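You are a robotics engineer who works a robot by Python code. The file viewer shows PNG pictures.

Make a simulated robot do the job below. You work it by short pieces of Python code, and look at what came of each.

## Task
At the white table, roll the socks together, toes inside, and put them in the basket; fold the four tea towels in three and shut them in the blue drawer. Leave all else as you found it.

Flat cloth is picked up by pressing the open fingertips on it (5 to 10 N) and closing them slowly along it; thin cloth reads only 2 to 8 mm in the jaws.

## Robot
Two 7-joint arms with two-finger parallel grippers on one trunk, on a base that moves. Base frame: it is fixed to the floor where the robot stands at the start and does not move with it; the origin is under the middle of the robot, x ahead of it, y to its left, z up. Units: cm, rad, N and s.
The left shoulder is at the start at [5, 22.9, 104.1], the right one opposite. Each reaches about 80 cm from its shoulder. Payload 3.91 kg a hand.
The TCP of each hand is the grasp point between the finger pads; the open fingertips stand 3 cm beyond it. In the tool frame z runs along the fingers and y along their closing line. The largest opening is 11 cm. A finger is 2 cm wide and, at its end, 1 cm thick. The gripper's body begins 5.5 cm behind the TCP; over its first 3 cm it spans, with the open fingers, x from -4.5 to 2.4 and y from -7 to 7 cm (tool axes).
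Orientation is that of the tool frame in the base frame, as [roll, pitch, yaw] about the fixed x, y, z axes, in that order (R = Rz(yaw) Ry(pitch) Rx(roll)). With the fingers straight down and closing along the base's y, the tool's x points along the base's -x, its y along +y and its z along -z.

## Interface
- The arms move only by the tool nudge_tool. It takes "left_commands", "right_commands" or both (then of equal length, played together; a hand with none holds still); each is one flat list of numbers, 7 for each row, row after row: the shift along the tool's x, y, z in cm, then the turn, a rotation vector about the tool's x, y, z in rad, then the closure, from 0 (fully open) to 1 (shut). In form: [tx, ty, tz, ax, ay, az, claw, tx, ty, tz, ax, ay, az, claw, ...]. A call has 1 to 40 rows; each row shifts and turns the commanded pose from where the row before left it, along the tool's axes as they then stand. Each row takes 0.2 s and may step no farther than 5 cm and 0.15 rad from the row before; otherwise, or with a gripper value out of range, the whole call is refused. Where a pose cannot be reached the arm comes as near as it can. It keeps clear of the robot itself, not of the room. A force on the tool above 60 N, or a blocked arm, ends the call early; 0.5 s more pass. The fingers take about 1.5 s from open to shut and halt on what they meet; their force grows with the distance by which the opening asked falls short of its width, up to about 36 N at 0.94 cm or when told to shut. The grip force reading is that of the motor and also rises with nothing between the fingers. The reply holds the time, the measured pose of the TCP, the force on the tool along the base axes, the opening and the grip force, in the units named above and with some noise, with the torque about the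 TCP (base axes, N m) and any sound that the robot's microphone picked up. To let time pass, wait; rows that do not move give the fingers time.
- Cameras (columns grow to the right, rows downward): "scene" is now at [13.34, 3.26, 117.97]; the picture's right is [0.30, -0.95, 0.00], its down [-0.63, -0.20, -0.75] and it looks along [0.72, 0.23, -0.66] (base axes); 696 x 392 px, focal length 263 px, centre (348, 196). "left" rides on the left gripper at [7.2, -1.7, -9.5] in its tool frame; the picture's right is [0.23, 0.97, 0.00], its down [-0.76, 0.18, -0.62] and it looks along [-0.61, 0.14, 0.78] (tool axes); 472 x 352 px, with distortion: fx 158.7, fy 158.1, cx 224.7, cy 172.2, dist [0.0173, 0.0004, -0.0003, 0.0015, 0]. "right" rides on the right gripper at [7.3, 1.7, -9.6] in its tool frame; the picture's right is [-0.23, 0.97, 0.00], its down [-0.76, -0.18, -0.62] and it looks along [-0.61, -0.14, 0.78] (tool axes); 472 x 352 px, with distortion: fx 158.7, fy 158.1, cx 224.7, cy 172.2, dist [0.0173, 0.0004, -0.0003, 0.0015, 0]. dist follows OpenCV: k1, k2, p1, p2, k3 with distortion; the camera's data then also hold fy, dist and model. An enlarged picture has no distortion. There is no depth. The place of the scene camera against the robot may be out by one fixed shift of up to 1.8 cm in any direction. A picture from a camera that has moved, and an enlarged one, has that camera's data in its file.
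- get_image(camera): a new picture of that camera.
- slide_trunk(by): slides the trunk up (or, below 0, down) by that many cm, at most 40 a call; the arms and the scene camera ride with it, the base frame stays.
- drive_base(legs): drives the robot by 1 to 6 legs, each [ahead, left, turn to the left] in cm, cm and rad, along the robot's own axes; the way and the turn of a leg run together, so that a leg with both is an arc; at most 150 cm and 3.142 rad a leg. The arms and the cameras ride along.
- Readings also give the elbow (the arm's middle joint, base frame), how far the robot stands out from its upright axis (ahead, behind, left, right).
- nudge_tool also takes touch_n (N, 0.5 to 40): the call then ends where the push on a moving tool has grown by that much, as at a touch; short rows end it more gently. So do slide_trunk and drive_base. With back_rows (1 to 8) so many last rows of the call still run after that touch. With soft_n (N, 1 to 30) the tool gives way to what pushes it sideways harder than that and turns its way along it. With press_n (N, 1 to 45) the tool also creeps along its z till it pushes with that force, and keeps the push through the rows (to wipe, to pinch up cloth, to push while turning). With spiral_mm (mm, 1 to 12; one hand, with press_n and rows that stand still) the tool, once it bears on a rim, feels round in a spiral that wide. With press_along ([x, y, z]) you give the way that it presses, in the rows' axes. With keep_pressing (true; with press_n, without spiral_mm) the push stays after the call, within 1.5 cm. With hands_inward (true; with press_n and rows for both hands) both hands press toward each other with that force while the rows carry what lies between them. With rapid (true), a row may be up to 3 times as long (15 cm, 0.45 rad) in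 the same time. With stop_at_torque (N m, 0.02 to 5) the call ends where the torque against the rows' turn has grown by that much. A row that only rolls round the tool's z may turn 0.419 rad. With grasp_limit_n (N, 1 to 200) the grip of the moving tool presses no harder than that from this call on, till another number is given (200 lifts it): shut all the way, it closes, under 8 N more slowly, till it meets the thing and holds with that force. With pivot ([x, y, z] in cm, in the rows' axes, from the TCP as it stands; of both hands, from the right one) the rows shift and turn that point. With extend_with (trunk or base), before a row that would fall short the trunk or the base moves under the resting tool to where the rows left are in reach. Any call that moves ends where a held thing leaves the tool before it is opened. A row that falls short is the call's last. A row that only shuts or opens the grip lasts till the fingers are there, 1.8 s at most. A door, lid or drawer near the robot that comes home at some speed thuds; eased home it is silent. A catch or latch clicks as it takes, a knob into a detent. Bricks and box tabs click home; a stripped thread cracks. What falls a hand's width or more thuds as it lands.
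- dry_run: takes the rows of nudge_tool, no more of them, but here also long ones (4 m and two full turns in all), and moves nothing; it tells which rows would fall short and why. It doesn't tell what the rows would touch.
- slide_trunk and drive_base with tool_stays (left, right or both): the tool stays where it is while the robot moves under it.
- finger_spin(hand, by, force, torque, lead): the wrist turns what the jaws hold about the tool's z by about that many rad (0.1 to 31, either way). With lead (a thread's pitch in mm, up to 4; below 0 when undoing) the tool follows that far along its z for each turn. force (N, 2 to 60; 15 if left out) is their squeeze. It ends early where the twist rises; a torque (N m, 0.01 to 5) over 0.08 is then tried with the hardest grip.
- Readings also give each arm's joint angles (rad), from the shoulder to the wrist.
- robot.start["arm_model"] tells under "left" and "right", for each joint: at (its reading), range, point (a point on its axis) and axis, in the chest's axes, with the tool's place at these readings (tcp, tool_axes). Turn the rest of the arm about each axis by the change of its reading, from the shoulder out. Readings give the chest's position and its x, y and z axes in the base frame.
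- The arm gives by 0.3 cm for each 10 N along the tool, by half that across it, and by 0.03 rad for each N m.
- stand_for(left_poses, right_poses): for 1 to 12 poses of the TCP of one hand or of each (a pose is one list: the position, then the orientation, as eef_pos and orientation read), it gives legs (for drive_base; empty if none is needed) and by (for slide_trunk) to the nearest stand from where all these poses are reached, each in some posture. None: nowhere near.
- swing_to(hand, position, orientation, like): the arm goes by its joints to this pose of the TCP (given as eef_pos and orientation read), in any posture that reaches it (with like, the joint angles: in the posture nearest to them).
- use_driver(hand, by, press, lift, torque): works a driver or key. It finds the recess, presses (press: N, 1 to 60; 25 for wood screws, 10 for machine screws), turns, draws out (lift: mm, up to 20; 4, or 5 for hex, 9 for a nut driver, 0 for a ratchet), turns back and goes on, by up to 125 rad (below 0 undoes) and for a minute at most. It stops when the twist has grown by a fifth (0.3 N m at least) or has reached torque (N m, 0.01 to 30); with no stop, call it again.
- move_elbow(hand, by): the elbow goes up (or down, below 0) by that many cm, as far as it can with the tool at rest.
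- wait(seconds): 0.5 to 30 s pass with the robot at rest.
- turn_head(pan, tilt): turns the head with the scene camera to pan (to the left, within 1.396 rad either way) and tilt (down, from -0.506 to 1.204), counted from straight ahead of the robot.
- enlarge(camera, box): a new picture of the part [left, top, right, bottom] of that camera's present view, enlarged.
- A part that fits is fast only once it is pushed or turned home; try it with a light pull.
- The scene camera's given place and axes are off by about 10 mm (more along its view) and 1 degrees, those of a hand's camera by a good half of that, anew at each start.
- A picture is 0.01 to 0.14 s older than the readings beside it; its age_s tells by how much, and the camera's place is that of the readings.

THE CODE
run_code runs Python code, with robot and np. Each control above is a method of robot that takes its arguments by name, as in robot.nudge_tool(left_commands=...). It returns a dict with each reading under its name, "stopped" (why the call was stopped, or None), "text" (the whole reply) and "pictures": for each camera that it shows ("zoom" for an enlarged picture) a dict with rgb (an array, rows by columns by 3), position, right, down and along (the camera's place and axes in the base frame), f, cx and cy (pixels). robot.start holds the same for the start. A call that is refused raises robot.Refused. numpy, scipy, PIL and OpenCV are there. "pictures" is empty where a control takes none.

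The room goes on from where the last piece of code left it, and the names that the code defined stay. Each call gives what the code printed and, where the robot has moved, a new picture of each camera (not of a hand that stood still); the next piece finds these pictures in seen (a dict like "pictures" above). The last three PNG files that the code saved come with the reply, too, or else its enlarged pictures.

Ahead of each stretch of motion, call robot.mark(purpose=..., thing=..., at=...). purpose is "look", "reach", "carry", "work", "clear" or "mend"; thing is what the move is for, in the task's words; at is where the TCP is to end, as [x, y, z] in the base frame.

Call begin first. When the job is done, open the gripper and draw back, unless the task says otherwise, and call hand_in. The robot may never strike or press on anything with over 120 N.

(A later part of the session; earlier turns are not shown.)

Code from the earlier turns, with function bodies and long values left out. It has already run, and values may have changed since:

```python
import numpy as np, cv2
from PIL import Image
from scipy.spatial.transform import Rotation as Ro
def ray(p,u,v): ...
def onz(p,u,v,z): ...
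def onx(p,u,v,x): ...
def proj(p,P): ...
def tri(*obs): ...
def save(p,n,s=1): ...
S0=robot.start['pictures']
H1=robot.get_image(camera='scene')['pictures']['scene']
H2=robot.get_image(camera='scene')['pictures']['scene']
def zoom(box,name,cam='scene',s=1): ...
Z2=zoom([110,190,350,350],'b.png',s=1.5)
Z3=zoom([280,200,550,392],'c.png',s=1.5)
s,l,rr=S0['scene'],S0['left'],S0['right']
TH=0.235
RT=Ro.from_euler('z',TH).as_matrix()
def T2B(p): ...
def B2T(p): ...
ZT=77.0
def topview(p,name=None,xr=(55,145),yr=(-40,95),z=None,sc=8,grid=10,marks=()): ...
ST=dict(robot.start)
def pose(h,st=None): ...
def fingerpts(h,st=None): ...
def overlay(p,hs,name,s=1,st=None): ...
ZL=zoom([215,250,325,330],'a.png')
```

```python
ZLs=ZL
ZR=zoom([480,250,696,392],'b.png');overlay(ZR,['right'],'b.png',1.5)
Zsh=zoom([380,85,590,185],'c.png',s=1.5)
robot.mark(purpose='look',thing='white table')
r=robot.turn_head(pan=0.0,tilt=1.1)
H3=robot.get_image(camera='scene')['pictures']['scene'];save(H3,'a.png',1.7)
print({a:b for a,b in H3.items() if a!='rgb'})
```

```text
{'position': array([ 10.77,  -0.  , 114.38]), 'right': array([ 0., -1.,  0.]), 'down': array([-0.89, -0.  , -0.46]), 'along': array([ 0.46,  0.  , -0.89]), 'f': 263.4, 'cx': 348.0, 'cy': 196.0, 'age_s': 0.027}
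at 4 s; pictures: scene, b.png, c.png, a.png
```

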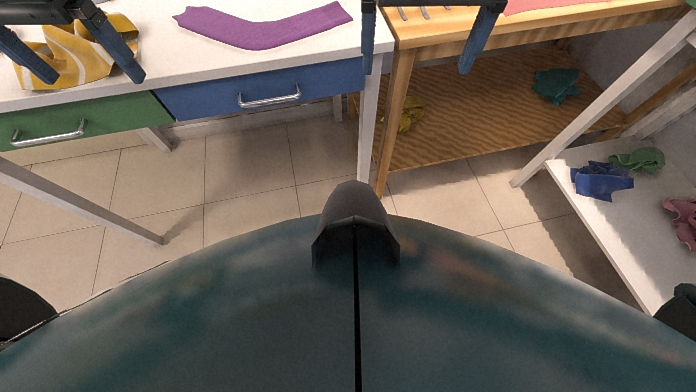

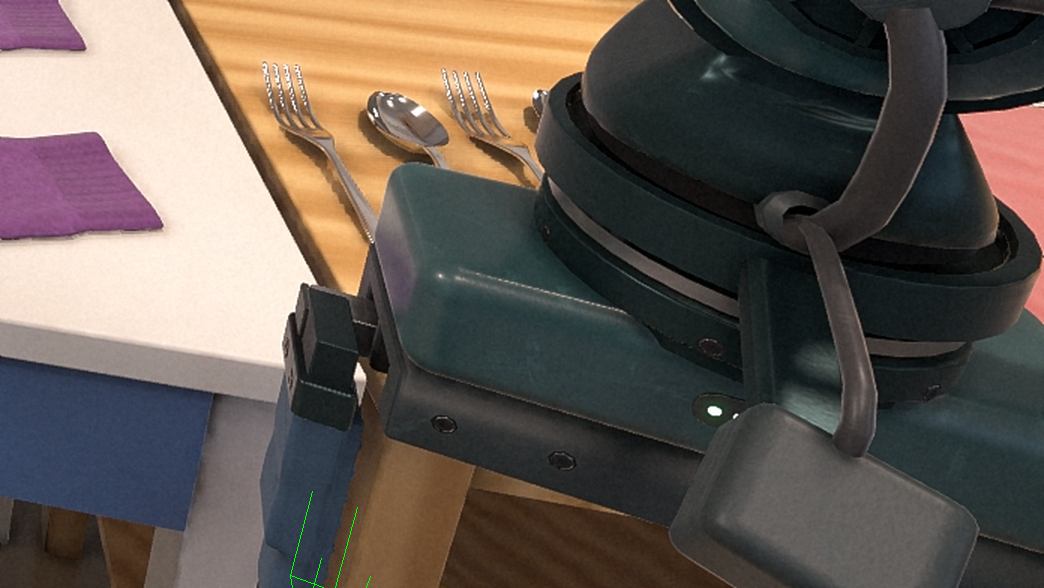

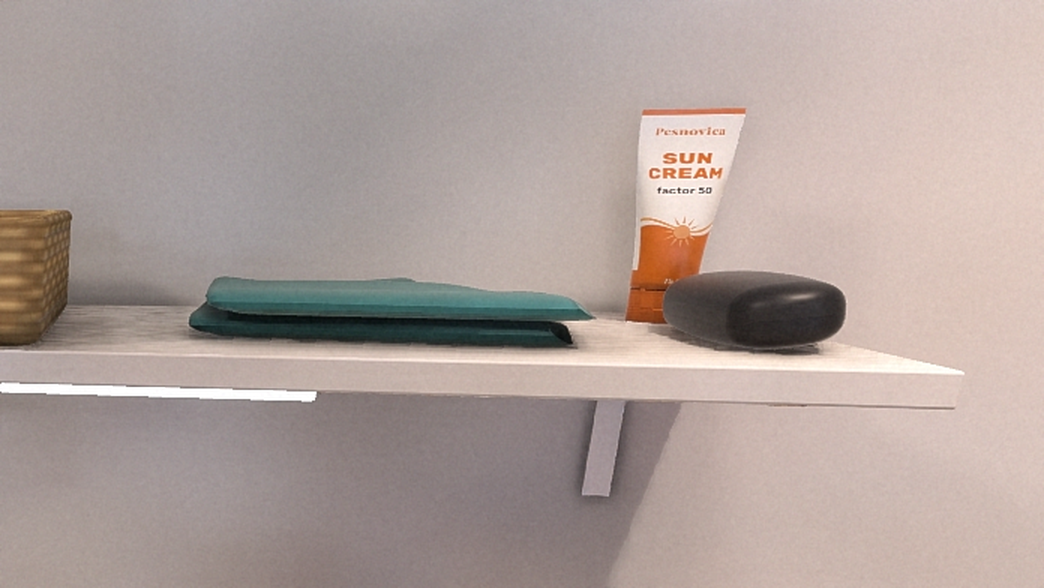

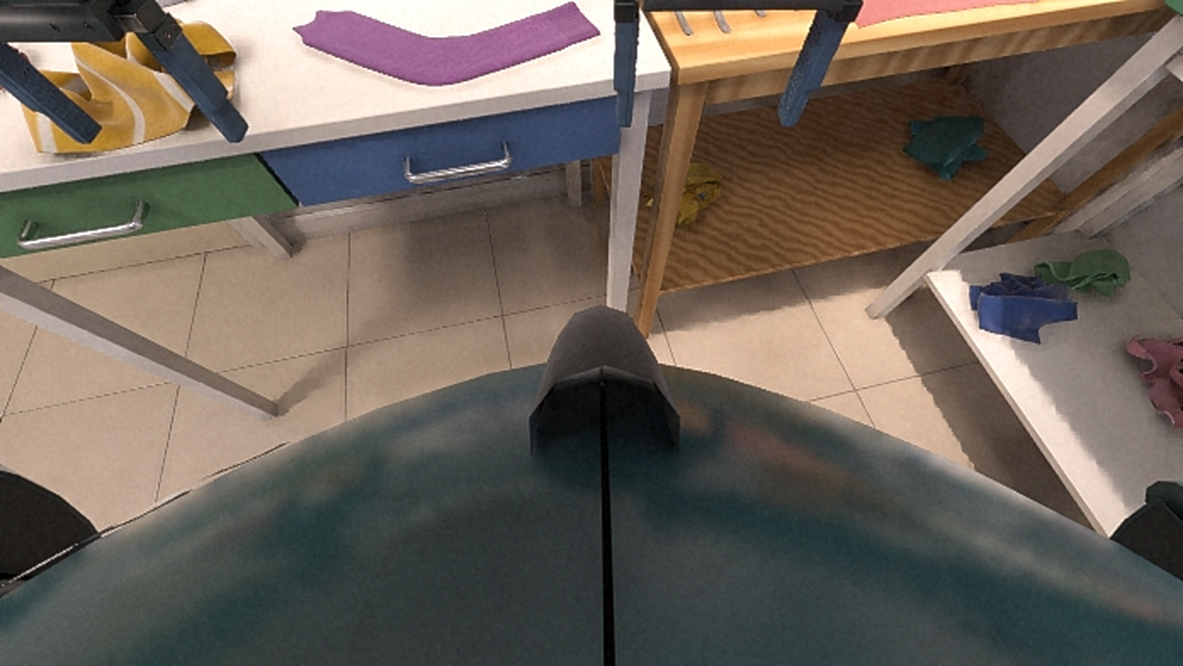

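```python
for nm,p,sc_,L in [('s',s,2,[(503,562),(681,574),(329,557),(168,537),(418,777)]),('l',l,2.5,[(487,79),(717,77),(253,74),(948,72),(505,303),(672,303),(834,302),(1015,301),(340,303)]),('r',rr,2.5,[(487,187),(684,63),(343,277),(161,61),(943,182),(735,279)]),('H3',H3,1.7,[(346,347),(502,317),(855,390),(186,379)])]:
    for uv in L: print(nm,uv,B2T(onz(p,uv[0]/sc_,uv[1]/sc_,0)))
save(H1,'a.png',2.5);save(H2,'b.png',2.5);save(H3,'c.png',2.5)
```

```text
s (503, 562) [80.87 52.75  0.  ]
s (681, 574) [80.68  8.35  0.  ]
s (329, 557) [79.23 96.68  0.  ]
s (168, 537) [ 81.92 141.64   0.  ]
s (418, 777) [36.55 53.27  0.  ]
l (487, 79) [37.62  9.29  0.  ]
l (717, 77) [37.44 53.9   0.  ]
l (253, 74) [ 37.41 -35.74   0.  ]
l (948, 72) [37.4  97.46 -0.  ]
l (505, 303) [82.01  8.82  0.  ]
l (672, 303) [81.98 53.41 -0.  ]
l (834, 302) [81.89 95.98  0.  ]
l (1015, 301) [ 82.05 142.11   0.  ]
l (340, 303) [ 82.26 -35.22   0.  ]
r (487, 187) [ 35.56 -35.77   0.  ]
r (684, 63) [35.71  9.75  0.  ]
r (343, 277) [ 35.67 -80.38   0.  ]
r (161, 61) [ -9.38 -80.58   0.  ]
r (943, 182) [81.46 55.59 -0.  ]
r (735, 279) [81.99 10.44  0.  ]
H3 (346, 347) [79.26 52.38  0.  ]
H3 (502, 317) [78.65  8.13  0.  ]
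H3 (855, 390) [ 34.17 -81.14   0.  ]
H3 (186, 379) [79.45 94.71 -0.  ]
at 4 s; pictures: a.png, b.png, c.png
```

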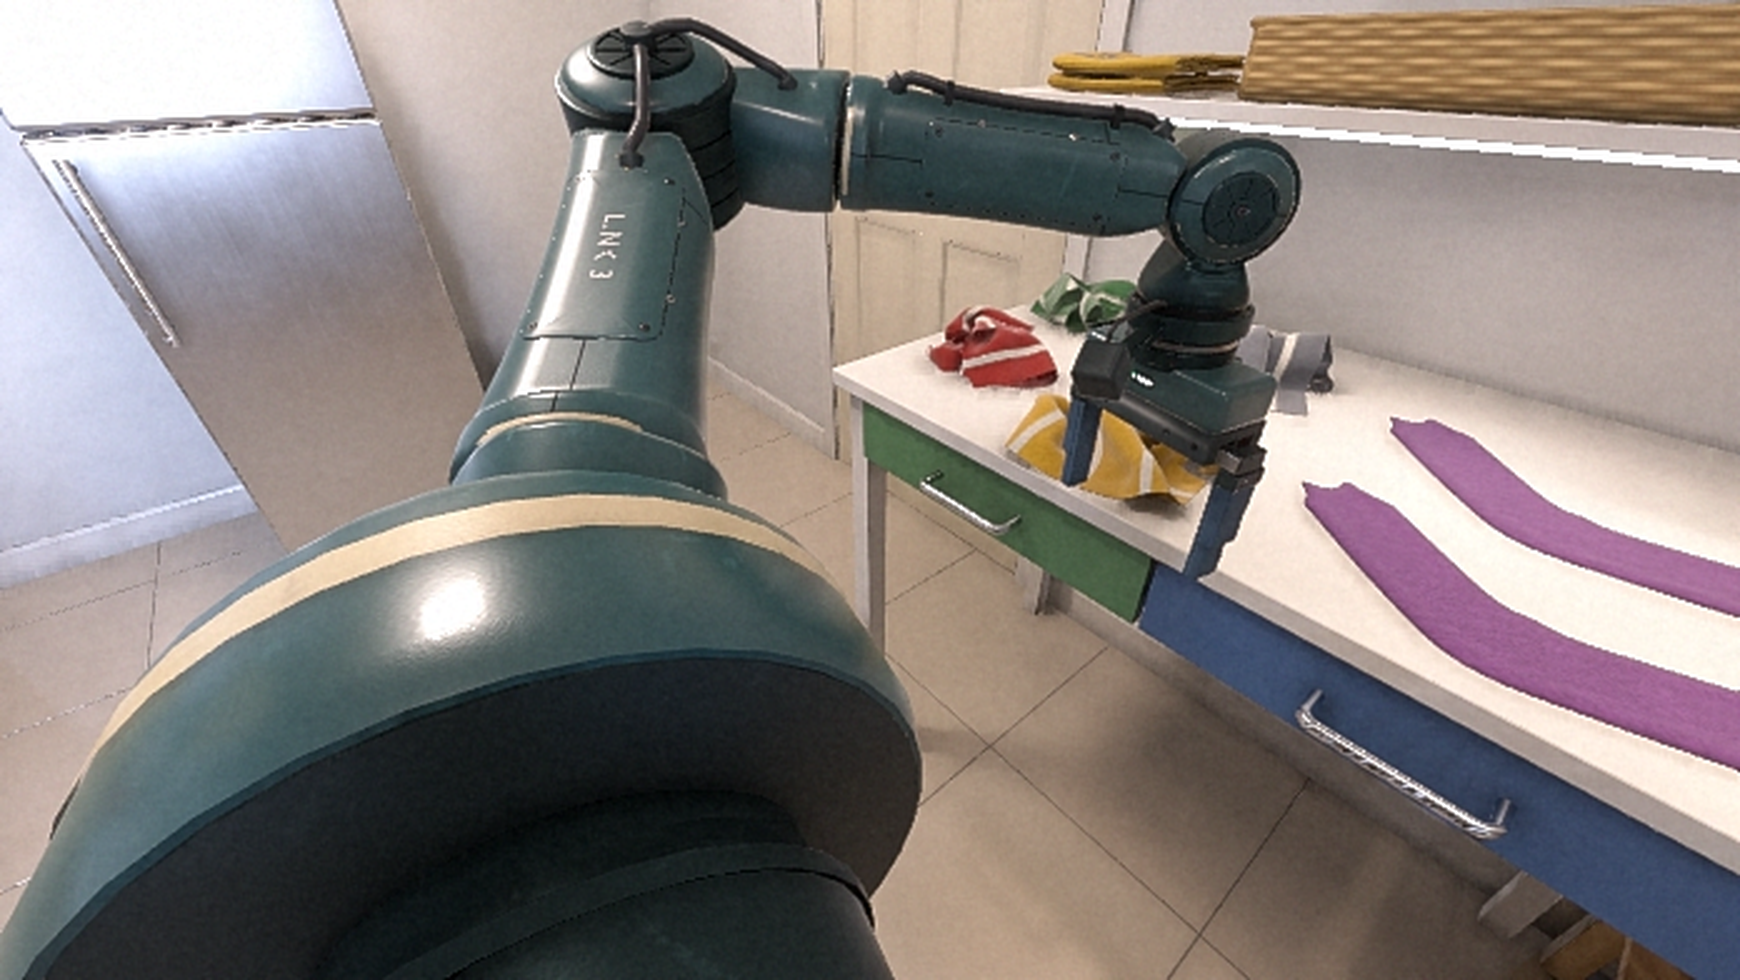

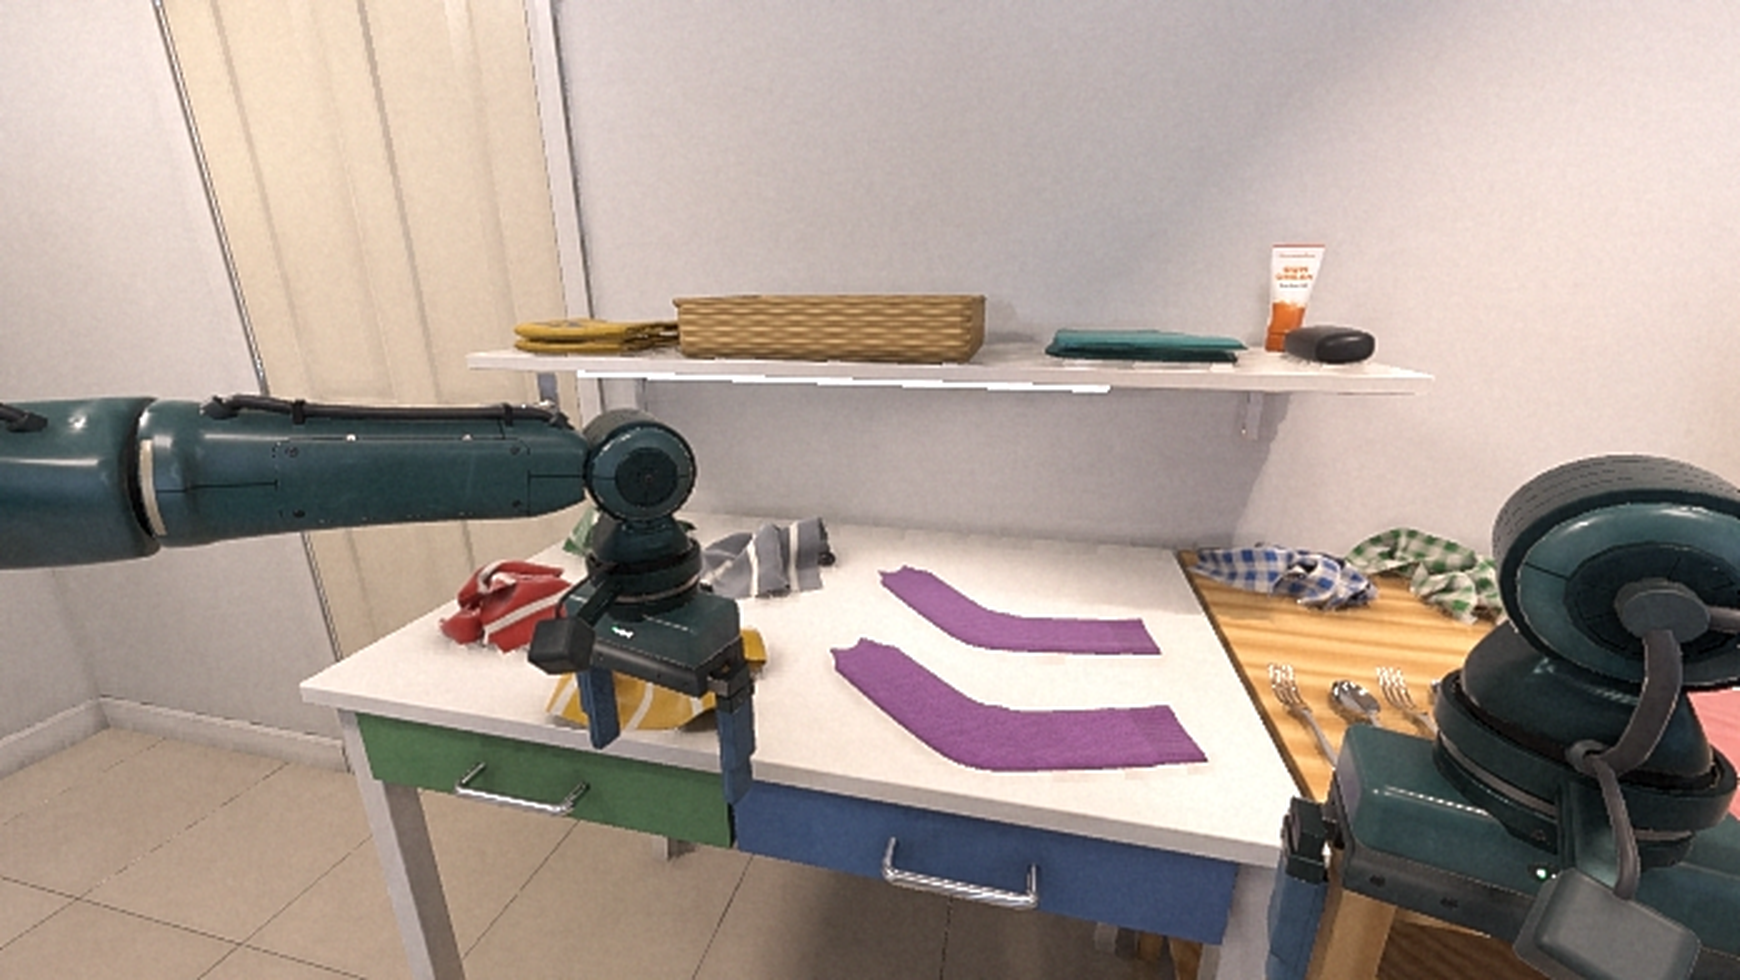

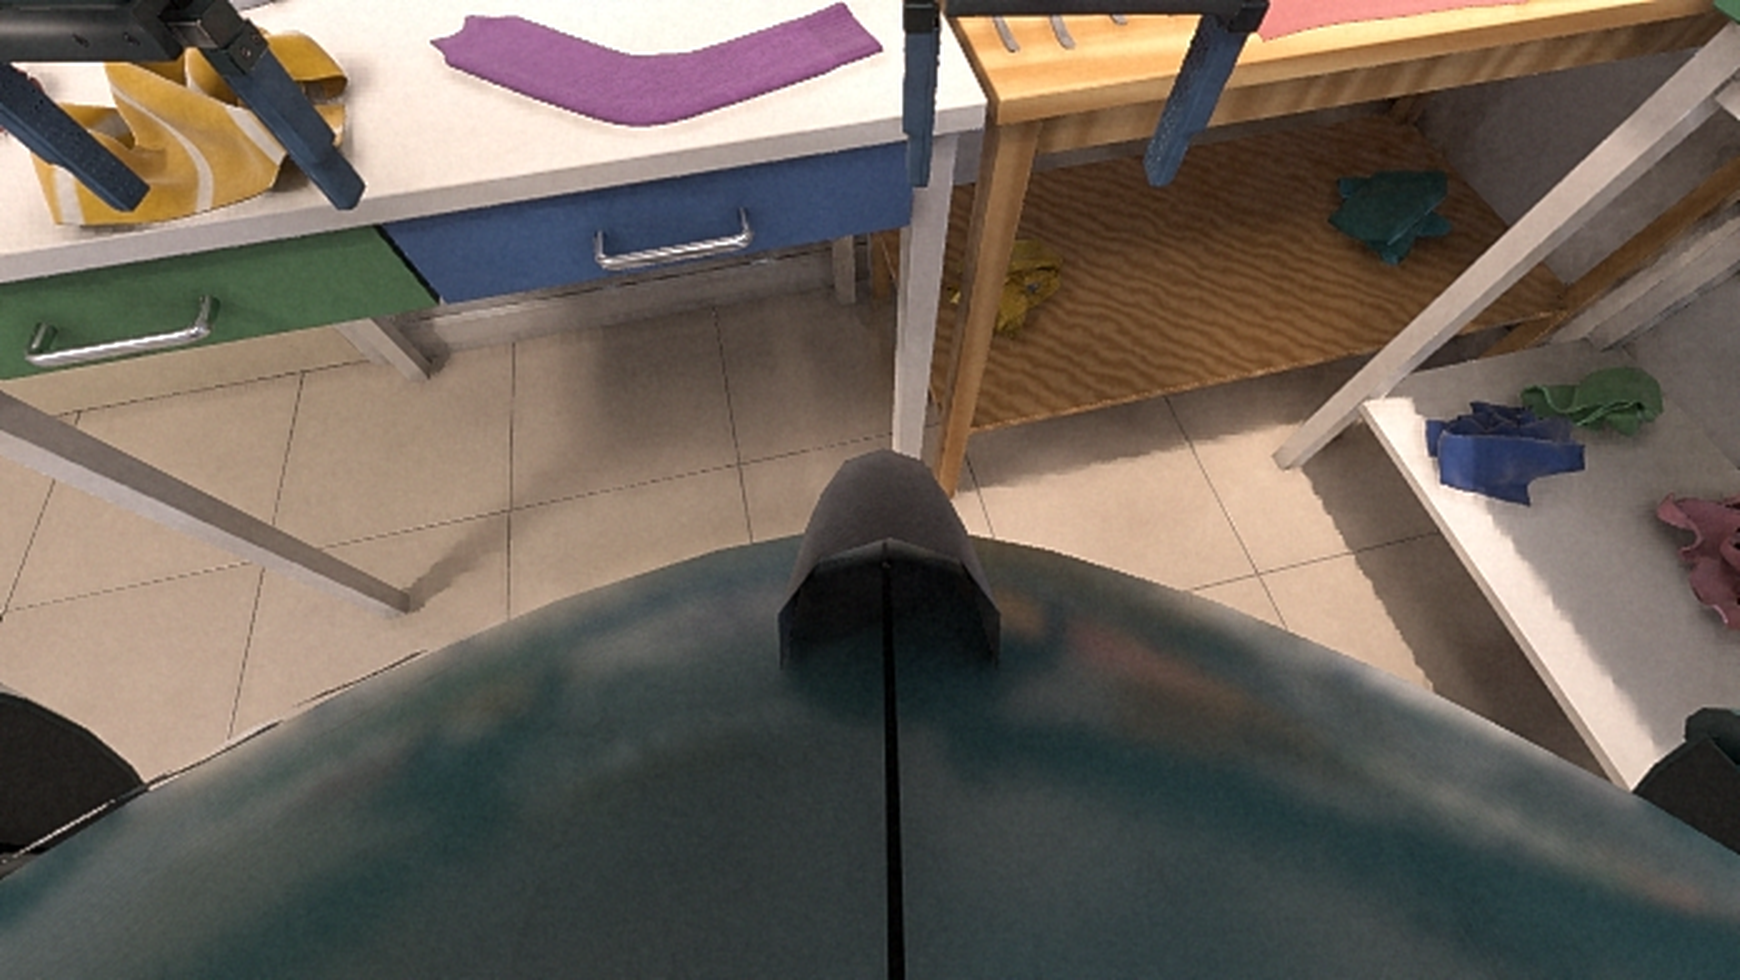

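```python
from scipy.optimize import least_squares
CAL={'scene':np.zeros(9),'left':np.zeros(9),'right':np.zeros(9)}
def corr(p,cam,c=None,hd=0.0):
    c=CAL[cam] if c is None else c
    R=np.stack([p['right'],p['down'],p['along']],1)
    q=dict(p);q['position']=np.array(p['position'])+R@c[:3]+Ro.from_euler('z',hd).apply(c[6:9])
    R2=R@Ro.from_rotvec(c[3:6]).as_matrix();q['right'],q['down'],q['along']=R2.T
    return q
V={'s':(s,'scene'),'l':(l,'left'),'r':(rr,'right'),'H1':(H1,'scene'),'H2':(H2,'scene'),'H3':(H3,'scene'),'ZL':(ZLs,'scene'),'Z3':(Z3,'scene'),'Z2':(Z2,'scene')}
SC={'s':2,'l':2.5,'r':2.5,'H1':2.5,'H2':2.5,'H3':2.5,'ZL':1.5,'Z3':1.5,'Z2':1.5}
tiles=[('s',503,562,1,1),('s',681,574,1,0),('s',168,537,1,3),('s',418,777,0,1),
('l',487,79,0,0),('l',717,77,0,1),('l',253,74,0,-1),('l',948,72,0,2),('l',505,303,1,0),('l',672,303,1,1),('l',1015,301,1,3),
('r',487,187,0,-1),('r',684,63,0,0),('r',343,277,0,-2),('r',161,61,-1,-2),('r',943,182,1,1),('r',735,279,1,0),
('H3',509,510,1,1),('H3',739,464,1,0),('H3',1257,574,0,-2),('H3',303,373,2,2),('H3',78,412,2,3),('H1',990,747,1,1),('H1',1200,934,1,0)]
LM={'cuffN':[('s',869,324),('l',104,531),('H2',1208,760),('H3',884,49),('Z3',732,321)],
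'cuffF':[('s',848,291),('H2',1167,705),('H3',843,2),('Z3',682,250)],
'toeN':[('s',583,273),('H1',1303,483),('H2',830,650),('H3',430,42),('Z3',267,182)],
'red':[('s',295,296),('l',940,537),('H2',505,653),('Z2',418,263)],
'yel':[('s',346,338),('l',847,471),('H1',1006,447),('H3',57,224),('Z2',479,347)],
'hL':[('s',642,403),('l',418,411),('r',996,350),('H1',1317,693),('H2',893,841),('H3',599,234),('Z3',344,417)],
'hR':[('s',745,408),('l',282,409),('H1',1506,801),('H2',1034,868),('H3',743,212),('Z3',518,449)],
'gL':[('s',305,386),('l',897,406),('H1',939,473),('H2',482,765),('H3',48,327),('Z2',385,428)],
'gR':[('s',398,390),('l',762,408),('H1',1016,518),('H2',584,786),('H3',209,300),('Z2',538,455)],
'dBR':[('s',866,438),('l',148,383),('r',656,433),('H2',1222,944),('H3',911,226),('Z3',750,545)],
'dBL':[('s',529,421),('l',585,383),('H1',1139,627),('H2',737,850),('H3',444,303),('Z3',154,429)],
'FL':[('s',111,336),('H1',834,369),('H2',301,685),('Z2',118,307)],
}
# fingertip end centres (inner half): hand, side, view,u,v
FT=[('left',1,'ZL',330,347,0.05),('left',-1,'ZL',722,500,0.65),('left',1,'H1',1073,481,0.3),('left',-1,'H1',1199,571,0.3),
('left',1,'H3',133,200,0.3),('left',-1,'H3',350,197,0.3),('right',1,'H3',921,181,0.3),('right',-1,'H3',1159,177,0.3),
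('right',1,'s',897,440,0.3),('right',-1,'s',1099,481,0.3)]
names=list(LM)
x0=np.r_[np.zeros(21),36.5,9.3,44.5,TH,np.concatenate([tri(*[(V[v][0],u/SC[v],w/SC[v]) for v,u,w in LM[n]])[0] for n in names])]
def res(x):
    c={'scene':x[:9],'left':np.r_[x[9:15],0,0,0],'right':np.r_[x[15:21],0,0,0]}
    Q={k:corr(p,cam,c[cam]) for k,(p,cam) in V.items()};out=[]
    def e(v,u,w,P,sg=0.7): out.extend((proj(Q[v],P)[0]-np.array([u,w])/SC[v])/(sg*(Q[v]['f']/263)**0.6))
    Rz=Ro.from_euler('z',x[24]).as_matrix()
    for v,u,w,i,j in tiles: e(v,u,w,Rz@np.array([x[21]+i*x[23],x[22]+j*x[23],0]))
    for k,n in enumerate(names):
        for v,u,w in LM[n]: e(v,u,w,x[25+3*k:28+3*k])
    for h,sd,v,u,w,t in FT:
        p,R=pose(h,robot.start);e(v,u,w,p+R@np.array([0,sd*(5.5+t),3]),3.0)
    out.extend(x[:3]/np.array([0.6,0.6,1.0]));out.extend(x[3:6]/0.012);out.extend(x[6:9]/0.8)
    for o in (9,15): out.extend(x[o:o+3]/0.35);out.extend(x[o+3:o+6]/0.01)
    return np.array(out)
so=least_squares(res,x0,loss='soft_l1');x=so.x
print(np.round(x[:21],3).tolist(),x[21:24],x[24],np.sqrt(np.mean(so.fun**2)))
for k,n in enumerate(names): print(n,B2T(x[25+3*k:28+3*k]))
CAL['scene']=x[:9].copy();CAL['left'][:6]=x[9:15];CAL['right'][:6]=x[15:21]
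print(so.fun[-41:])
```

```text
[-0.735, -0.335, -1.631, 0.001, -0.009, 0.002, 1.075, -0.431, 0.295, -0.087, -0.06, -1.642, 0.001, 0.004, 0.01, -0.054, 0.191, 0.246, 0.001, -0.004, 0.004] [36.1  10.   45.29] 0.2290549882992132 0.6974057733488931
cuffN [ 70.33 -17.3   82.36]
cuffF [ 78.54 -15.41  82.37]
toeN [81.3  21.88 82.42]
red [72.54 59.87 82.23]
yel [62.95 46.58 82.91]
hL [62.41 10.63 74.83]
hR [62.41 -2.17 74.67]
gL [63.13 56.24 74.25]
gR [62.93 43.37 74.43]
dBR [ 62.44 -18.2   69.89]
dBL [62.68 26.57 69.98]
FL [63.02 78.54 81.48]
[ 0.42 -0.23 -0.64 -0.69  0.35  0.18 -0.45 -0.32  0.57 -0.27 -0.23 -0.11  1.42 -0.08 -0.06  0.37  1.32  0.35 -0.08  0.31 -1.22 -0.56 -1.63  0.09
 -0.72  0.15  1.34 -0.54  0.37 -0.25 -0.17 -4.69  0.11  0.38  1.04 -0.16  0.54  0.7   0.08 -0.44  0.4 ]
at 4 s; pictures: none, as the robot has not moved
```

```python
FH=[('left','l',(1,-5.5,3),420,331),('left','l',(1,5.5,3),706,391),('left','l',(-1,-5.5,3),420,378),('left','l',(-1,5.5,3),685,428),
('right','r',(1,-5.5,3),402,378),('right','r',(-1,-5.5,3),421,418),('right','r',(1,5.5,3),736,302),('right','r',(-1,5.5,3),731,355)]
def res2(x):
    out=list(res(x));out[-12:]=np.r_[x[9:12]/np.array([.5,.5,.9]),x[12:15]/0.01,x[15:18]/np.array([.5,.5,.9]),x[18:21]/0.01]
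    c={'left':np.r_[x[9:15],0,0,0],'right':np.r_[x[15:21],0,0,0]}
    for h,v,t,u,w in FH:
        p,R=pose(h,robot.start);q=corr(V[v][0],h,c[h]);out.extend((proj(q,p+R@np.array(t))[0]-np.array([u,w])/2.5)/1.5)
    return np.array(out)
so=least_squares(res2,x,loss='soft_l1');x=so.x
print(np.round(x[:21],3).tolist(),x[21:24],x[24],np.sqrt(np.mean(so.fun**2)),so.fun[-16:])
CAL['scene']=x[:9].copy();CAL['left'][:6]=x[9:15];CAL['right'][:6]=x[15:21]
TH=float(x[24]);RT=Ro.from_euler('z',TH).as_matrix()
for k,n in enumerate(names): print(n,B2T(x[25+3*k:28+3*k]))
ZT=81.5
topview(corr(H2,'scene'),'a.png',xr=(50,135));topview(corr(H3,'scene'),'b.png',xr=(50,135));
h2=corr(H2,'scene');h1=corr(H1,'scene');s0=corr(s,'scene')
print('lightR',[B2T(tri((h2,1108/2.5,388/2.5),(s0,1016/2.5,7/2.5))[0])])
print('bracket',[B2T(tri((h2,1249/2.5,437/2.5),(s0,1167/2.5,80/2.5))[0])])
print('basketFLtop',B2T(tri((h2,678/2.5,299/2.5),(h1,1251/2.5,18/2.5))[0]))
print('basketFLbot',B2T(tri((h2,682/2.5,355/2.5),(h1,1241/2.5,97/2.5))[0]))
print('yellow tip',B2T(tri((h2,514/2.5,331/2.5),(h1,1052/2.5,62/2.5))[0]))
```

```text
[-0.746, -0.352, -1.607, 0.001, -0.009, 0.002, 1.17, -0.468, 0.099, -0.051, -0.065, -1.331, 0.002, 0.004, 0.01, 0.014, 0.258, 0.868, 0.004, -0.004, 0.004] [36.24  9.98 45.15] 0.22963044876284616 0.6460564413353084 [ 0.19  0.24 -0.26 -0.62  0.1   0.26 -0.2  -0.18  0.16 -1.31  1.82  0.02 -1.1  -0.38 -0.25  0.73]
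cuffN [ 70.71 -17.01  82.04]
cuffF [ 78.89 -15.05  82.09]
toeN [81.42 22.33 82.15]
red [72.38 60.3  81.97]
yel [62.82 46.91 82.69]
hL [62.74 10.96 74.35]
hR [62.67 -1.88 74.34]
gL [62.95 56.58 74.02]
gR [62.85 43.73 74.17]
dBR [ 62.77 -17.94  69.56]
dBL [62.74 26.94 69.66]
FL [62.76 78.97 81.21]
lightR [array([ 96.05,  -7.93, 112.31])]
bracket [array([122.17, -32.04, 101.88])]
basketFLtop [102.81  50.17 122.34]
basketFLbot [ 91.02  43.7  115.59]
yellow tip [ 95.2   71.49 118.09]
at 4 s; pictures: a.png, b.png
```

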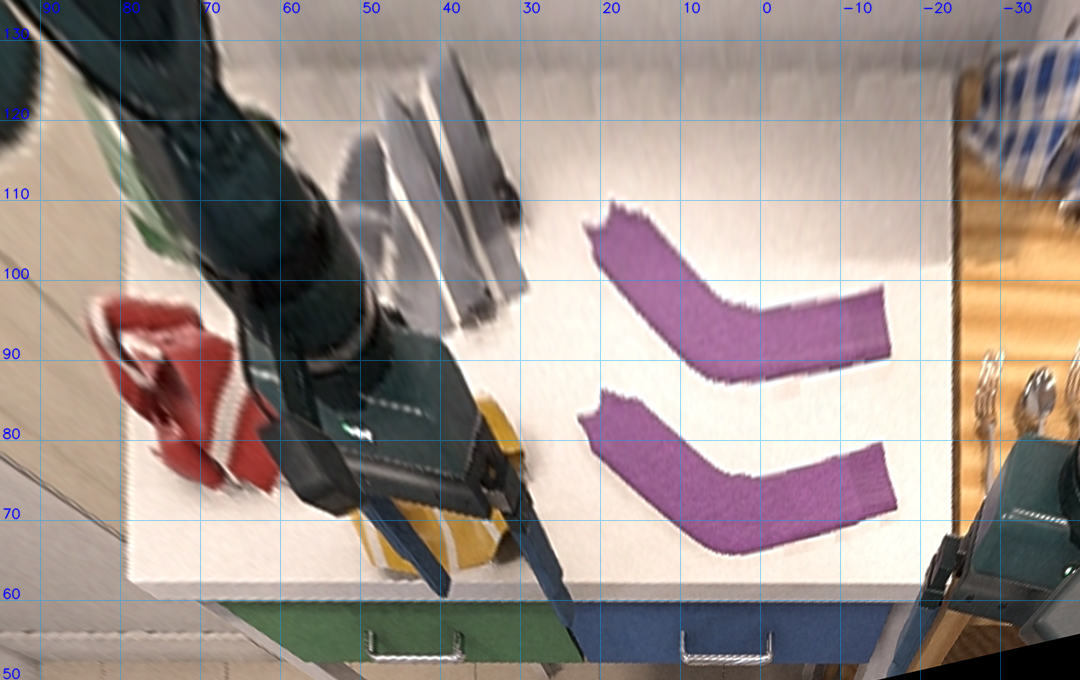

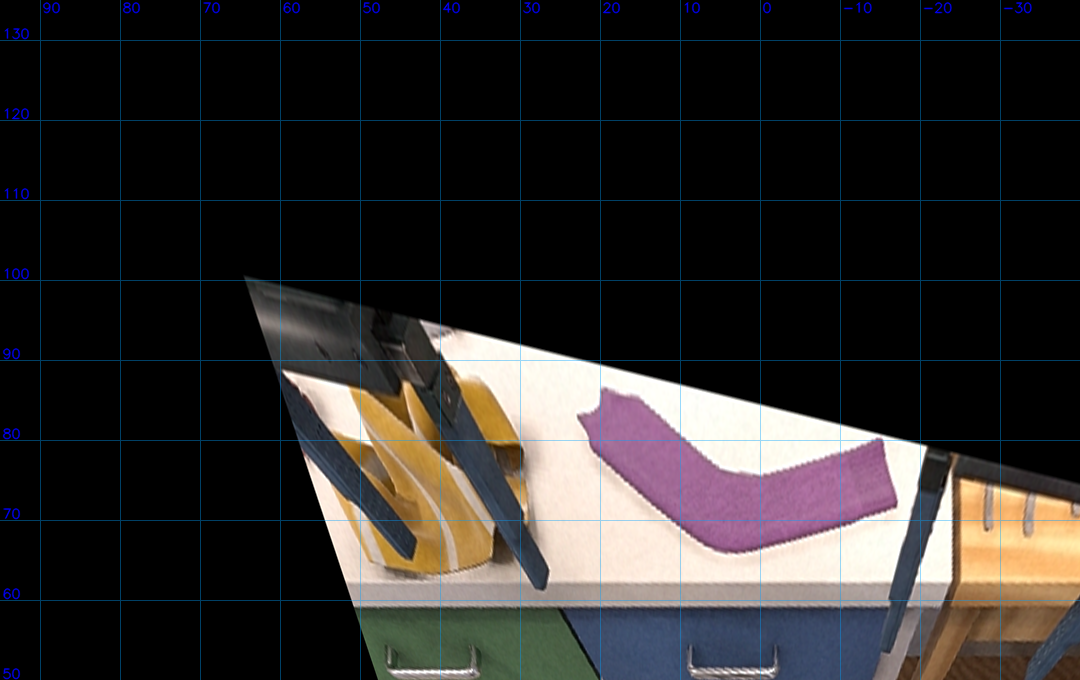

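```python
def upd(r):
    for k,v in r.items():
        if k not in('pictures',): ST[k]=v
    return r
def base_T():
    x_,y_,h_=ST['robot x, y, heading'];return B2T([x_,y_,0])[:2],h_-TH
def drive_T(X,Y,dh=0.0,**kw):
    x_,y_,h_=ST['robot x, y, heading'];D=T2B([X,Y,0])-np.array([x_,y_,0]);th=TH+dh-h_
    v=Ro.from_euler('z',-h_-th/2).apply(D)*(1 if abs(th)<1e-4 else (th/2)/np.sin(th/2))
    return upd(robot.drive_base(legs=[[float(v[0]),float(v[1]),float(th)]],**kw))
def cam(c='scene',box=None):
    p=robot.enlarge(camera=c,box=box)['pictures']['zoom'] if box else robot.get_image(camera=c)['pictures'][c]
    q=corr(p,c,hd=ST['robot x, y, heading'][2]);q['raw']=p;q['st']=dict(ST);q['cam']=c;return q
def show(r=None):
    if r is not None and r.get('stopped'): print('STOPPED',r['stopped'])
    for h in('left','right'):
        p,R=pose(h);print(h,'T',B2T(p),'z',B2T(R[:,2]),'x',B2T(R[:,0]),'w',ST[h+'_width'],'g',ST[h+'_grasp_force'],'F',B2T(ST[h+'_ft_force']),'\n   q',np.array(ST[h+'_joint angles']),'elb',B2T(ST[h+'_elbow']))
    print('t',ST['time'],'base',base_T(),'chest',ST['chest position'][2])
robot.mark(purpose='reach',thing='socks',at=T2B([80,0,111]).tolist())
upd(robot.slide_trunk(by=15))
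upd(robot.turn_head(pan=0.0,tilt=0.75))
A1=cam()
r=drive_T(38,8);print(r['text']);show(r)
A2=cam();save(A1,'a.png',2);save(A2,'b.png',2);topview(A2,'c.png',xr=(50,135));
```

```text
time: 10.6
left_eef_pos: [67.14, 59.67, 109.83]
left_orientation: [3.14, 0.009, -2.904]
left_ft_force: [0.0, -0.1, 0.1]
left_torque: [0.02, 0.01, -0.01]
left_width: 10.99
left_grasp_force: 0.1
left_joint angles: [-0.604, 2.087, 0.66, 1.847, 1.967, -1.443, 0.569]
left_elbow: [38.21, 67.61, 131.6]
right_eef_pos: [76.04, 17.25, 111.42]
right_orientation: [3.141, 0.003, -2.913]
right_ft_force: [0.0, -0.5, 0.1]
right_torque: [0.07, 0.02, -0.01]
right_width: 10.99
right_grasp_force: 0.0
right_joint angles: [1.848, 0.527, -1.536, 1.829, -1.295, 1.676, -1.817]
right_elbow: [73.61, -12.39, 126.71]
trunk travel left (down, up): [-41.1, 9.2]
robot x, y, heading: [34.16, 16.03, 0.229]
stands out: [46.0, 30.0, 57.0, 42.0]
chest position: [34.25, 16.03, 119.06]
chest axes: [[0.9735, 0.2288, 0.0007], [-0.2288, 0.9735, 0.0003], [-0.0006, -0.0005, 1.0]]
head pan, tilt: [0.0, 0.75]
left T [ 78.96  42.82 109.83] z [ 0.01  0.   -1.  ] x [-1.   -0.01 -0.01] w 10.99 g 0.1 F [-0.02 -0.1   0.1 ] 
   q [-0.6   2.09  0.66  1.85  1.97 -1.44  0.57] elb [ 52.6   57.14 131.6 ]
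right T [ 77.97  -0.51 111.42] z [ 0.  0. -1.] x [-1.  0. -0.] w 10.99 g 0.0 F [-0.11 -0.49  0.1 ] 
   q [ 1.85  0.53 -1.54  1.83 -1.29  1.68 -1.82] elb [ 68.86 -28.82 126.71]
t 10.6 base (array([36.91,  7.83]), -0.000630448762846153) chest 119.06
at 11 s; pictures: scene, right, left, a.png, b.png, c.png
```

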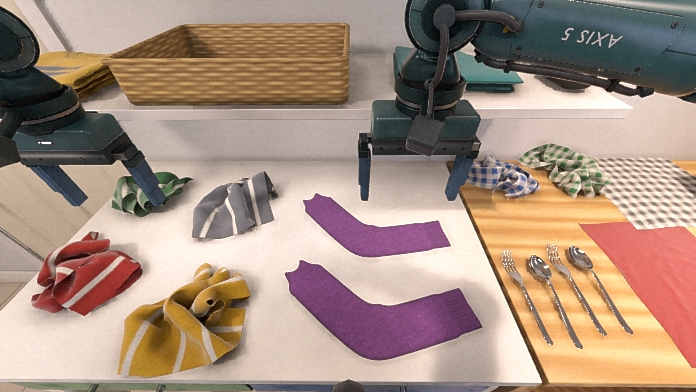

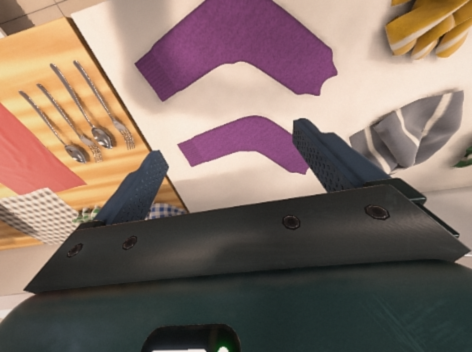

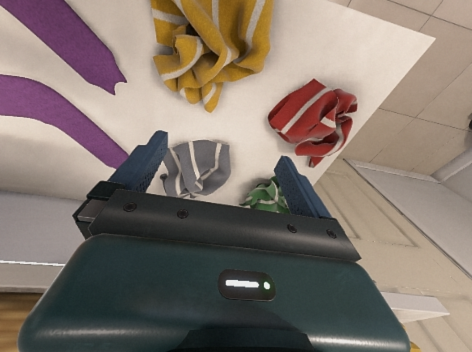

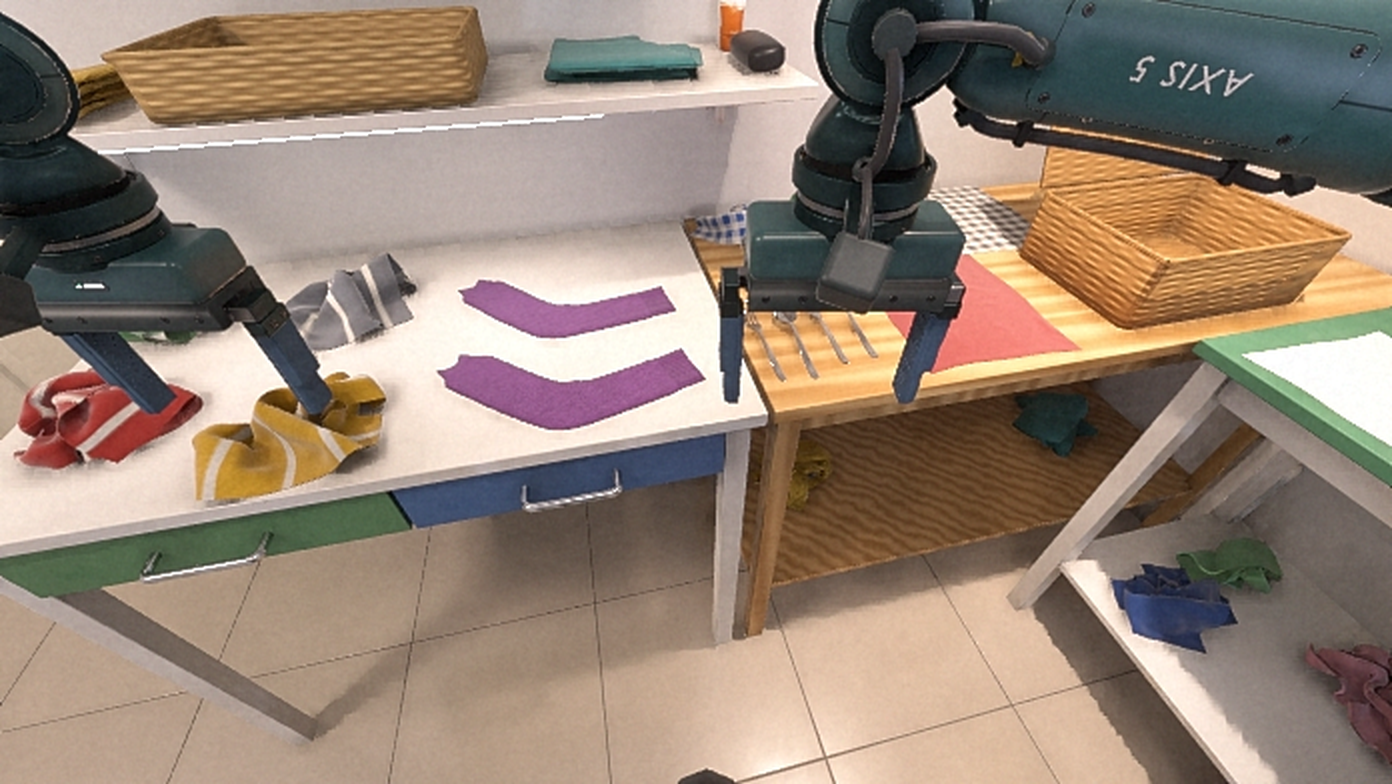

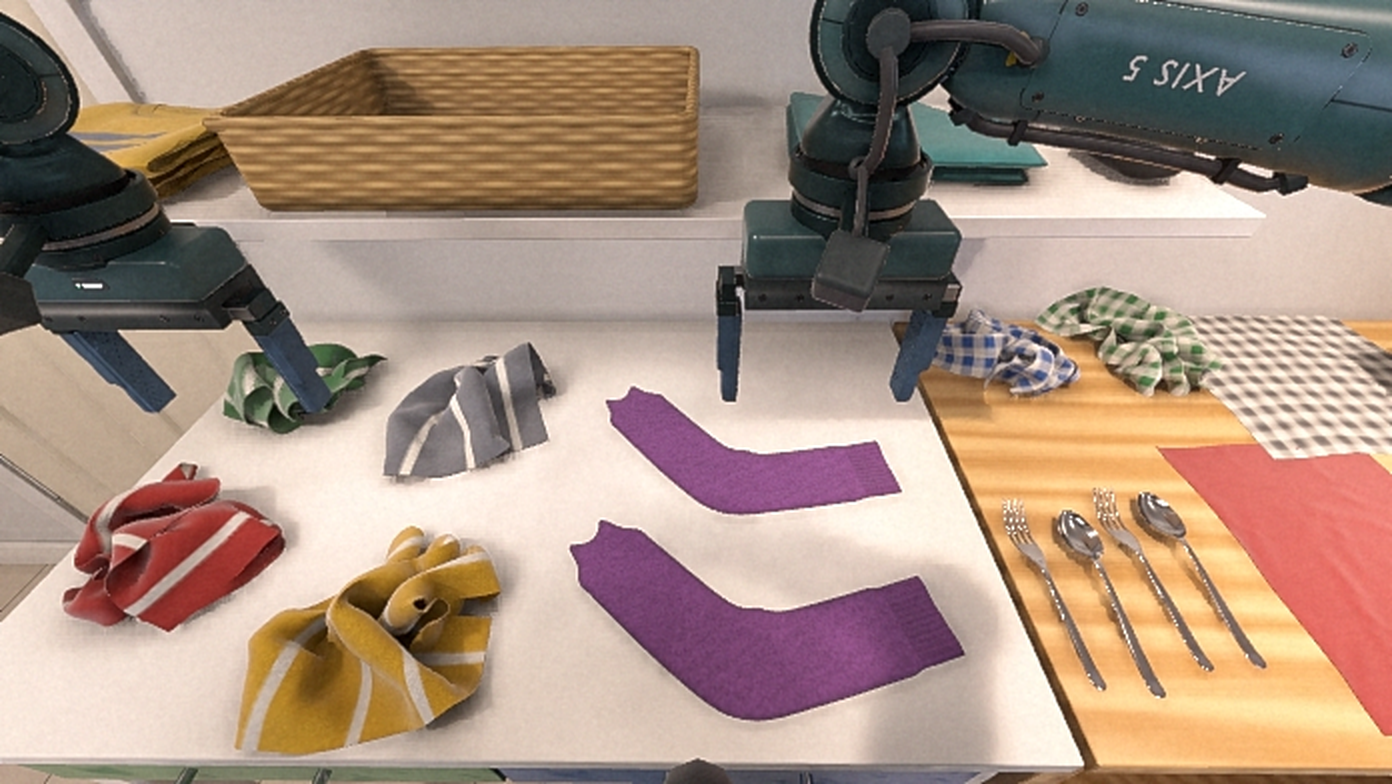

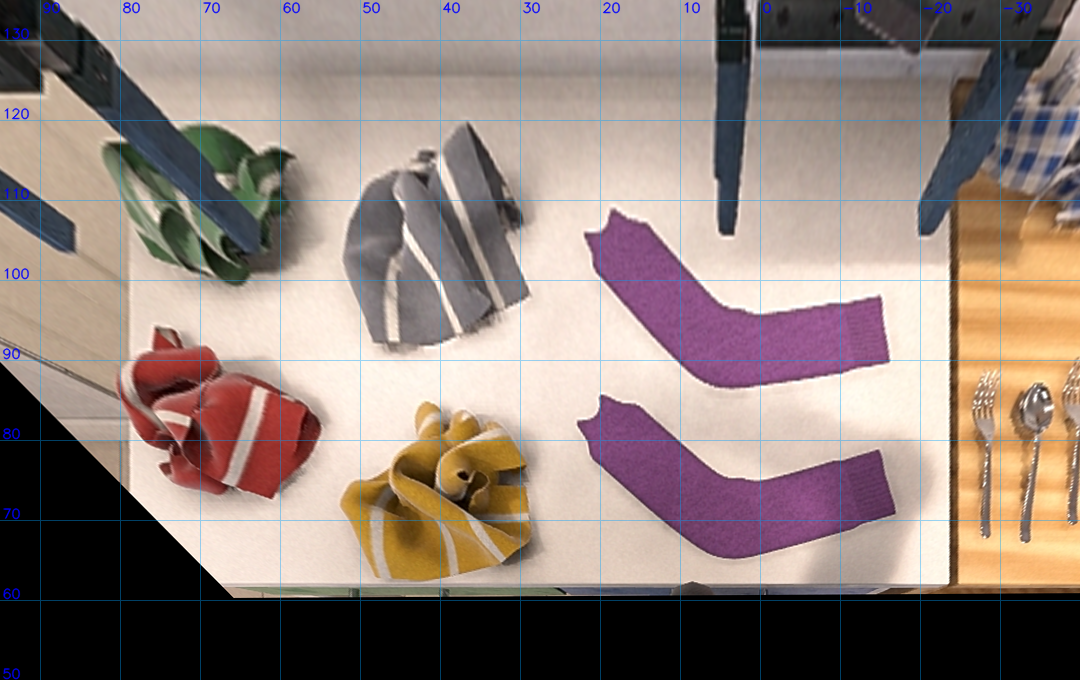

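```python
def triT(*o):
    P,e=tri(*o);return B2T(P),np.round(e,2)
print('shelf FR top',triT((h2,1433/2.5,377/2.5),(A1,824/2,88/2),(A2,1264/2,213/2)))
print('shelf FR bot',triT((h2,1429/2.5,393/2.5),(A2,1251/2,235/2)))
print('basket FL rim',triT((h2,675/2.5,299/2.5),(A1,105/2,52/2),(A2,206/2,121/2)))
print('basket FR rim',triT((h2,968/2.5,298/2.5),(A1,474/2,9/2),(A2,693/2,116/2)))
print('basket BL rim',triT((A1,215/2,17/2),(A2,366/2,49/2)))
print('basket FR bot',triT((h2,966/2.5,360/2.5),(A1,472/2,101/2),(A2,690/2,205/2)))
for z in (123,124):print(B2T(onz(A2,694/2,47/2,z)))
print('cuffN',triT((h2,1208/2.5,760/2.5),(A1,706/2,379/2),(A2,965/2,654/2)))
print('toeN',triT((h2,830/2.5,650/2.5),(A1,438/2,371/2),(A2,569/2,548/2)))
zs=cam(box=[270,180,500,370]);save(zs,'a.png',1.6)
z2=cam(box=[260,240,370,310]);save(z2,'b.png',1.4)
RC=cam('right');topview(RC,'c.png',xr=(55,120),yr=(-30,50),sc=12,z=81.8);
```

```text
shelf FR top (array([ 94.56, -40.01, 114.27]), array([0.51, 0.57, 0.06]))
shelf FR bot (array([ 93.19, -38.79, 113.06]), array([0.08, 0.08]))
basket FL rim (array([ 93.38,  45.19, 122.44]), array([0.14, 0.2 , 0.07]))
basket FR rim (array([ 95.44,   7.82, 123.09]), array([1.1 , 2.51, 1.43]))
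basket BL rim (array([113.27,  41.84, 123.29]), array([0.27, 0.27]))
basket FR bot (array([ 94.48,   8.83, 115.3 ]), array([0.26, 0.06, 0.23]))
[116.08   8.86 123.  ]
[110.2    8.79 124.  ]
cuffN (array([ 70.67, -16.92,  82.01]), array([0.09, 0.11, 0.17]))
toeN (array([81.72, 22.48, 82.  ]), array([0.07, 0.23, 0.26]))
at 11 s; pictures: a.png, b.png, c.png
```

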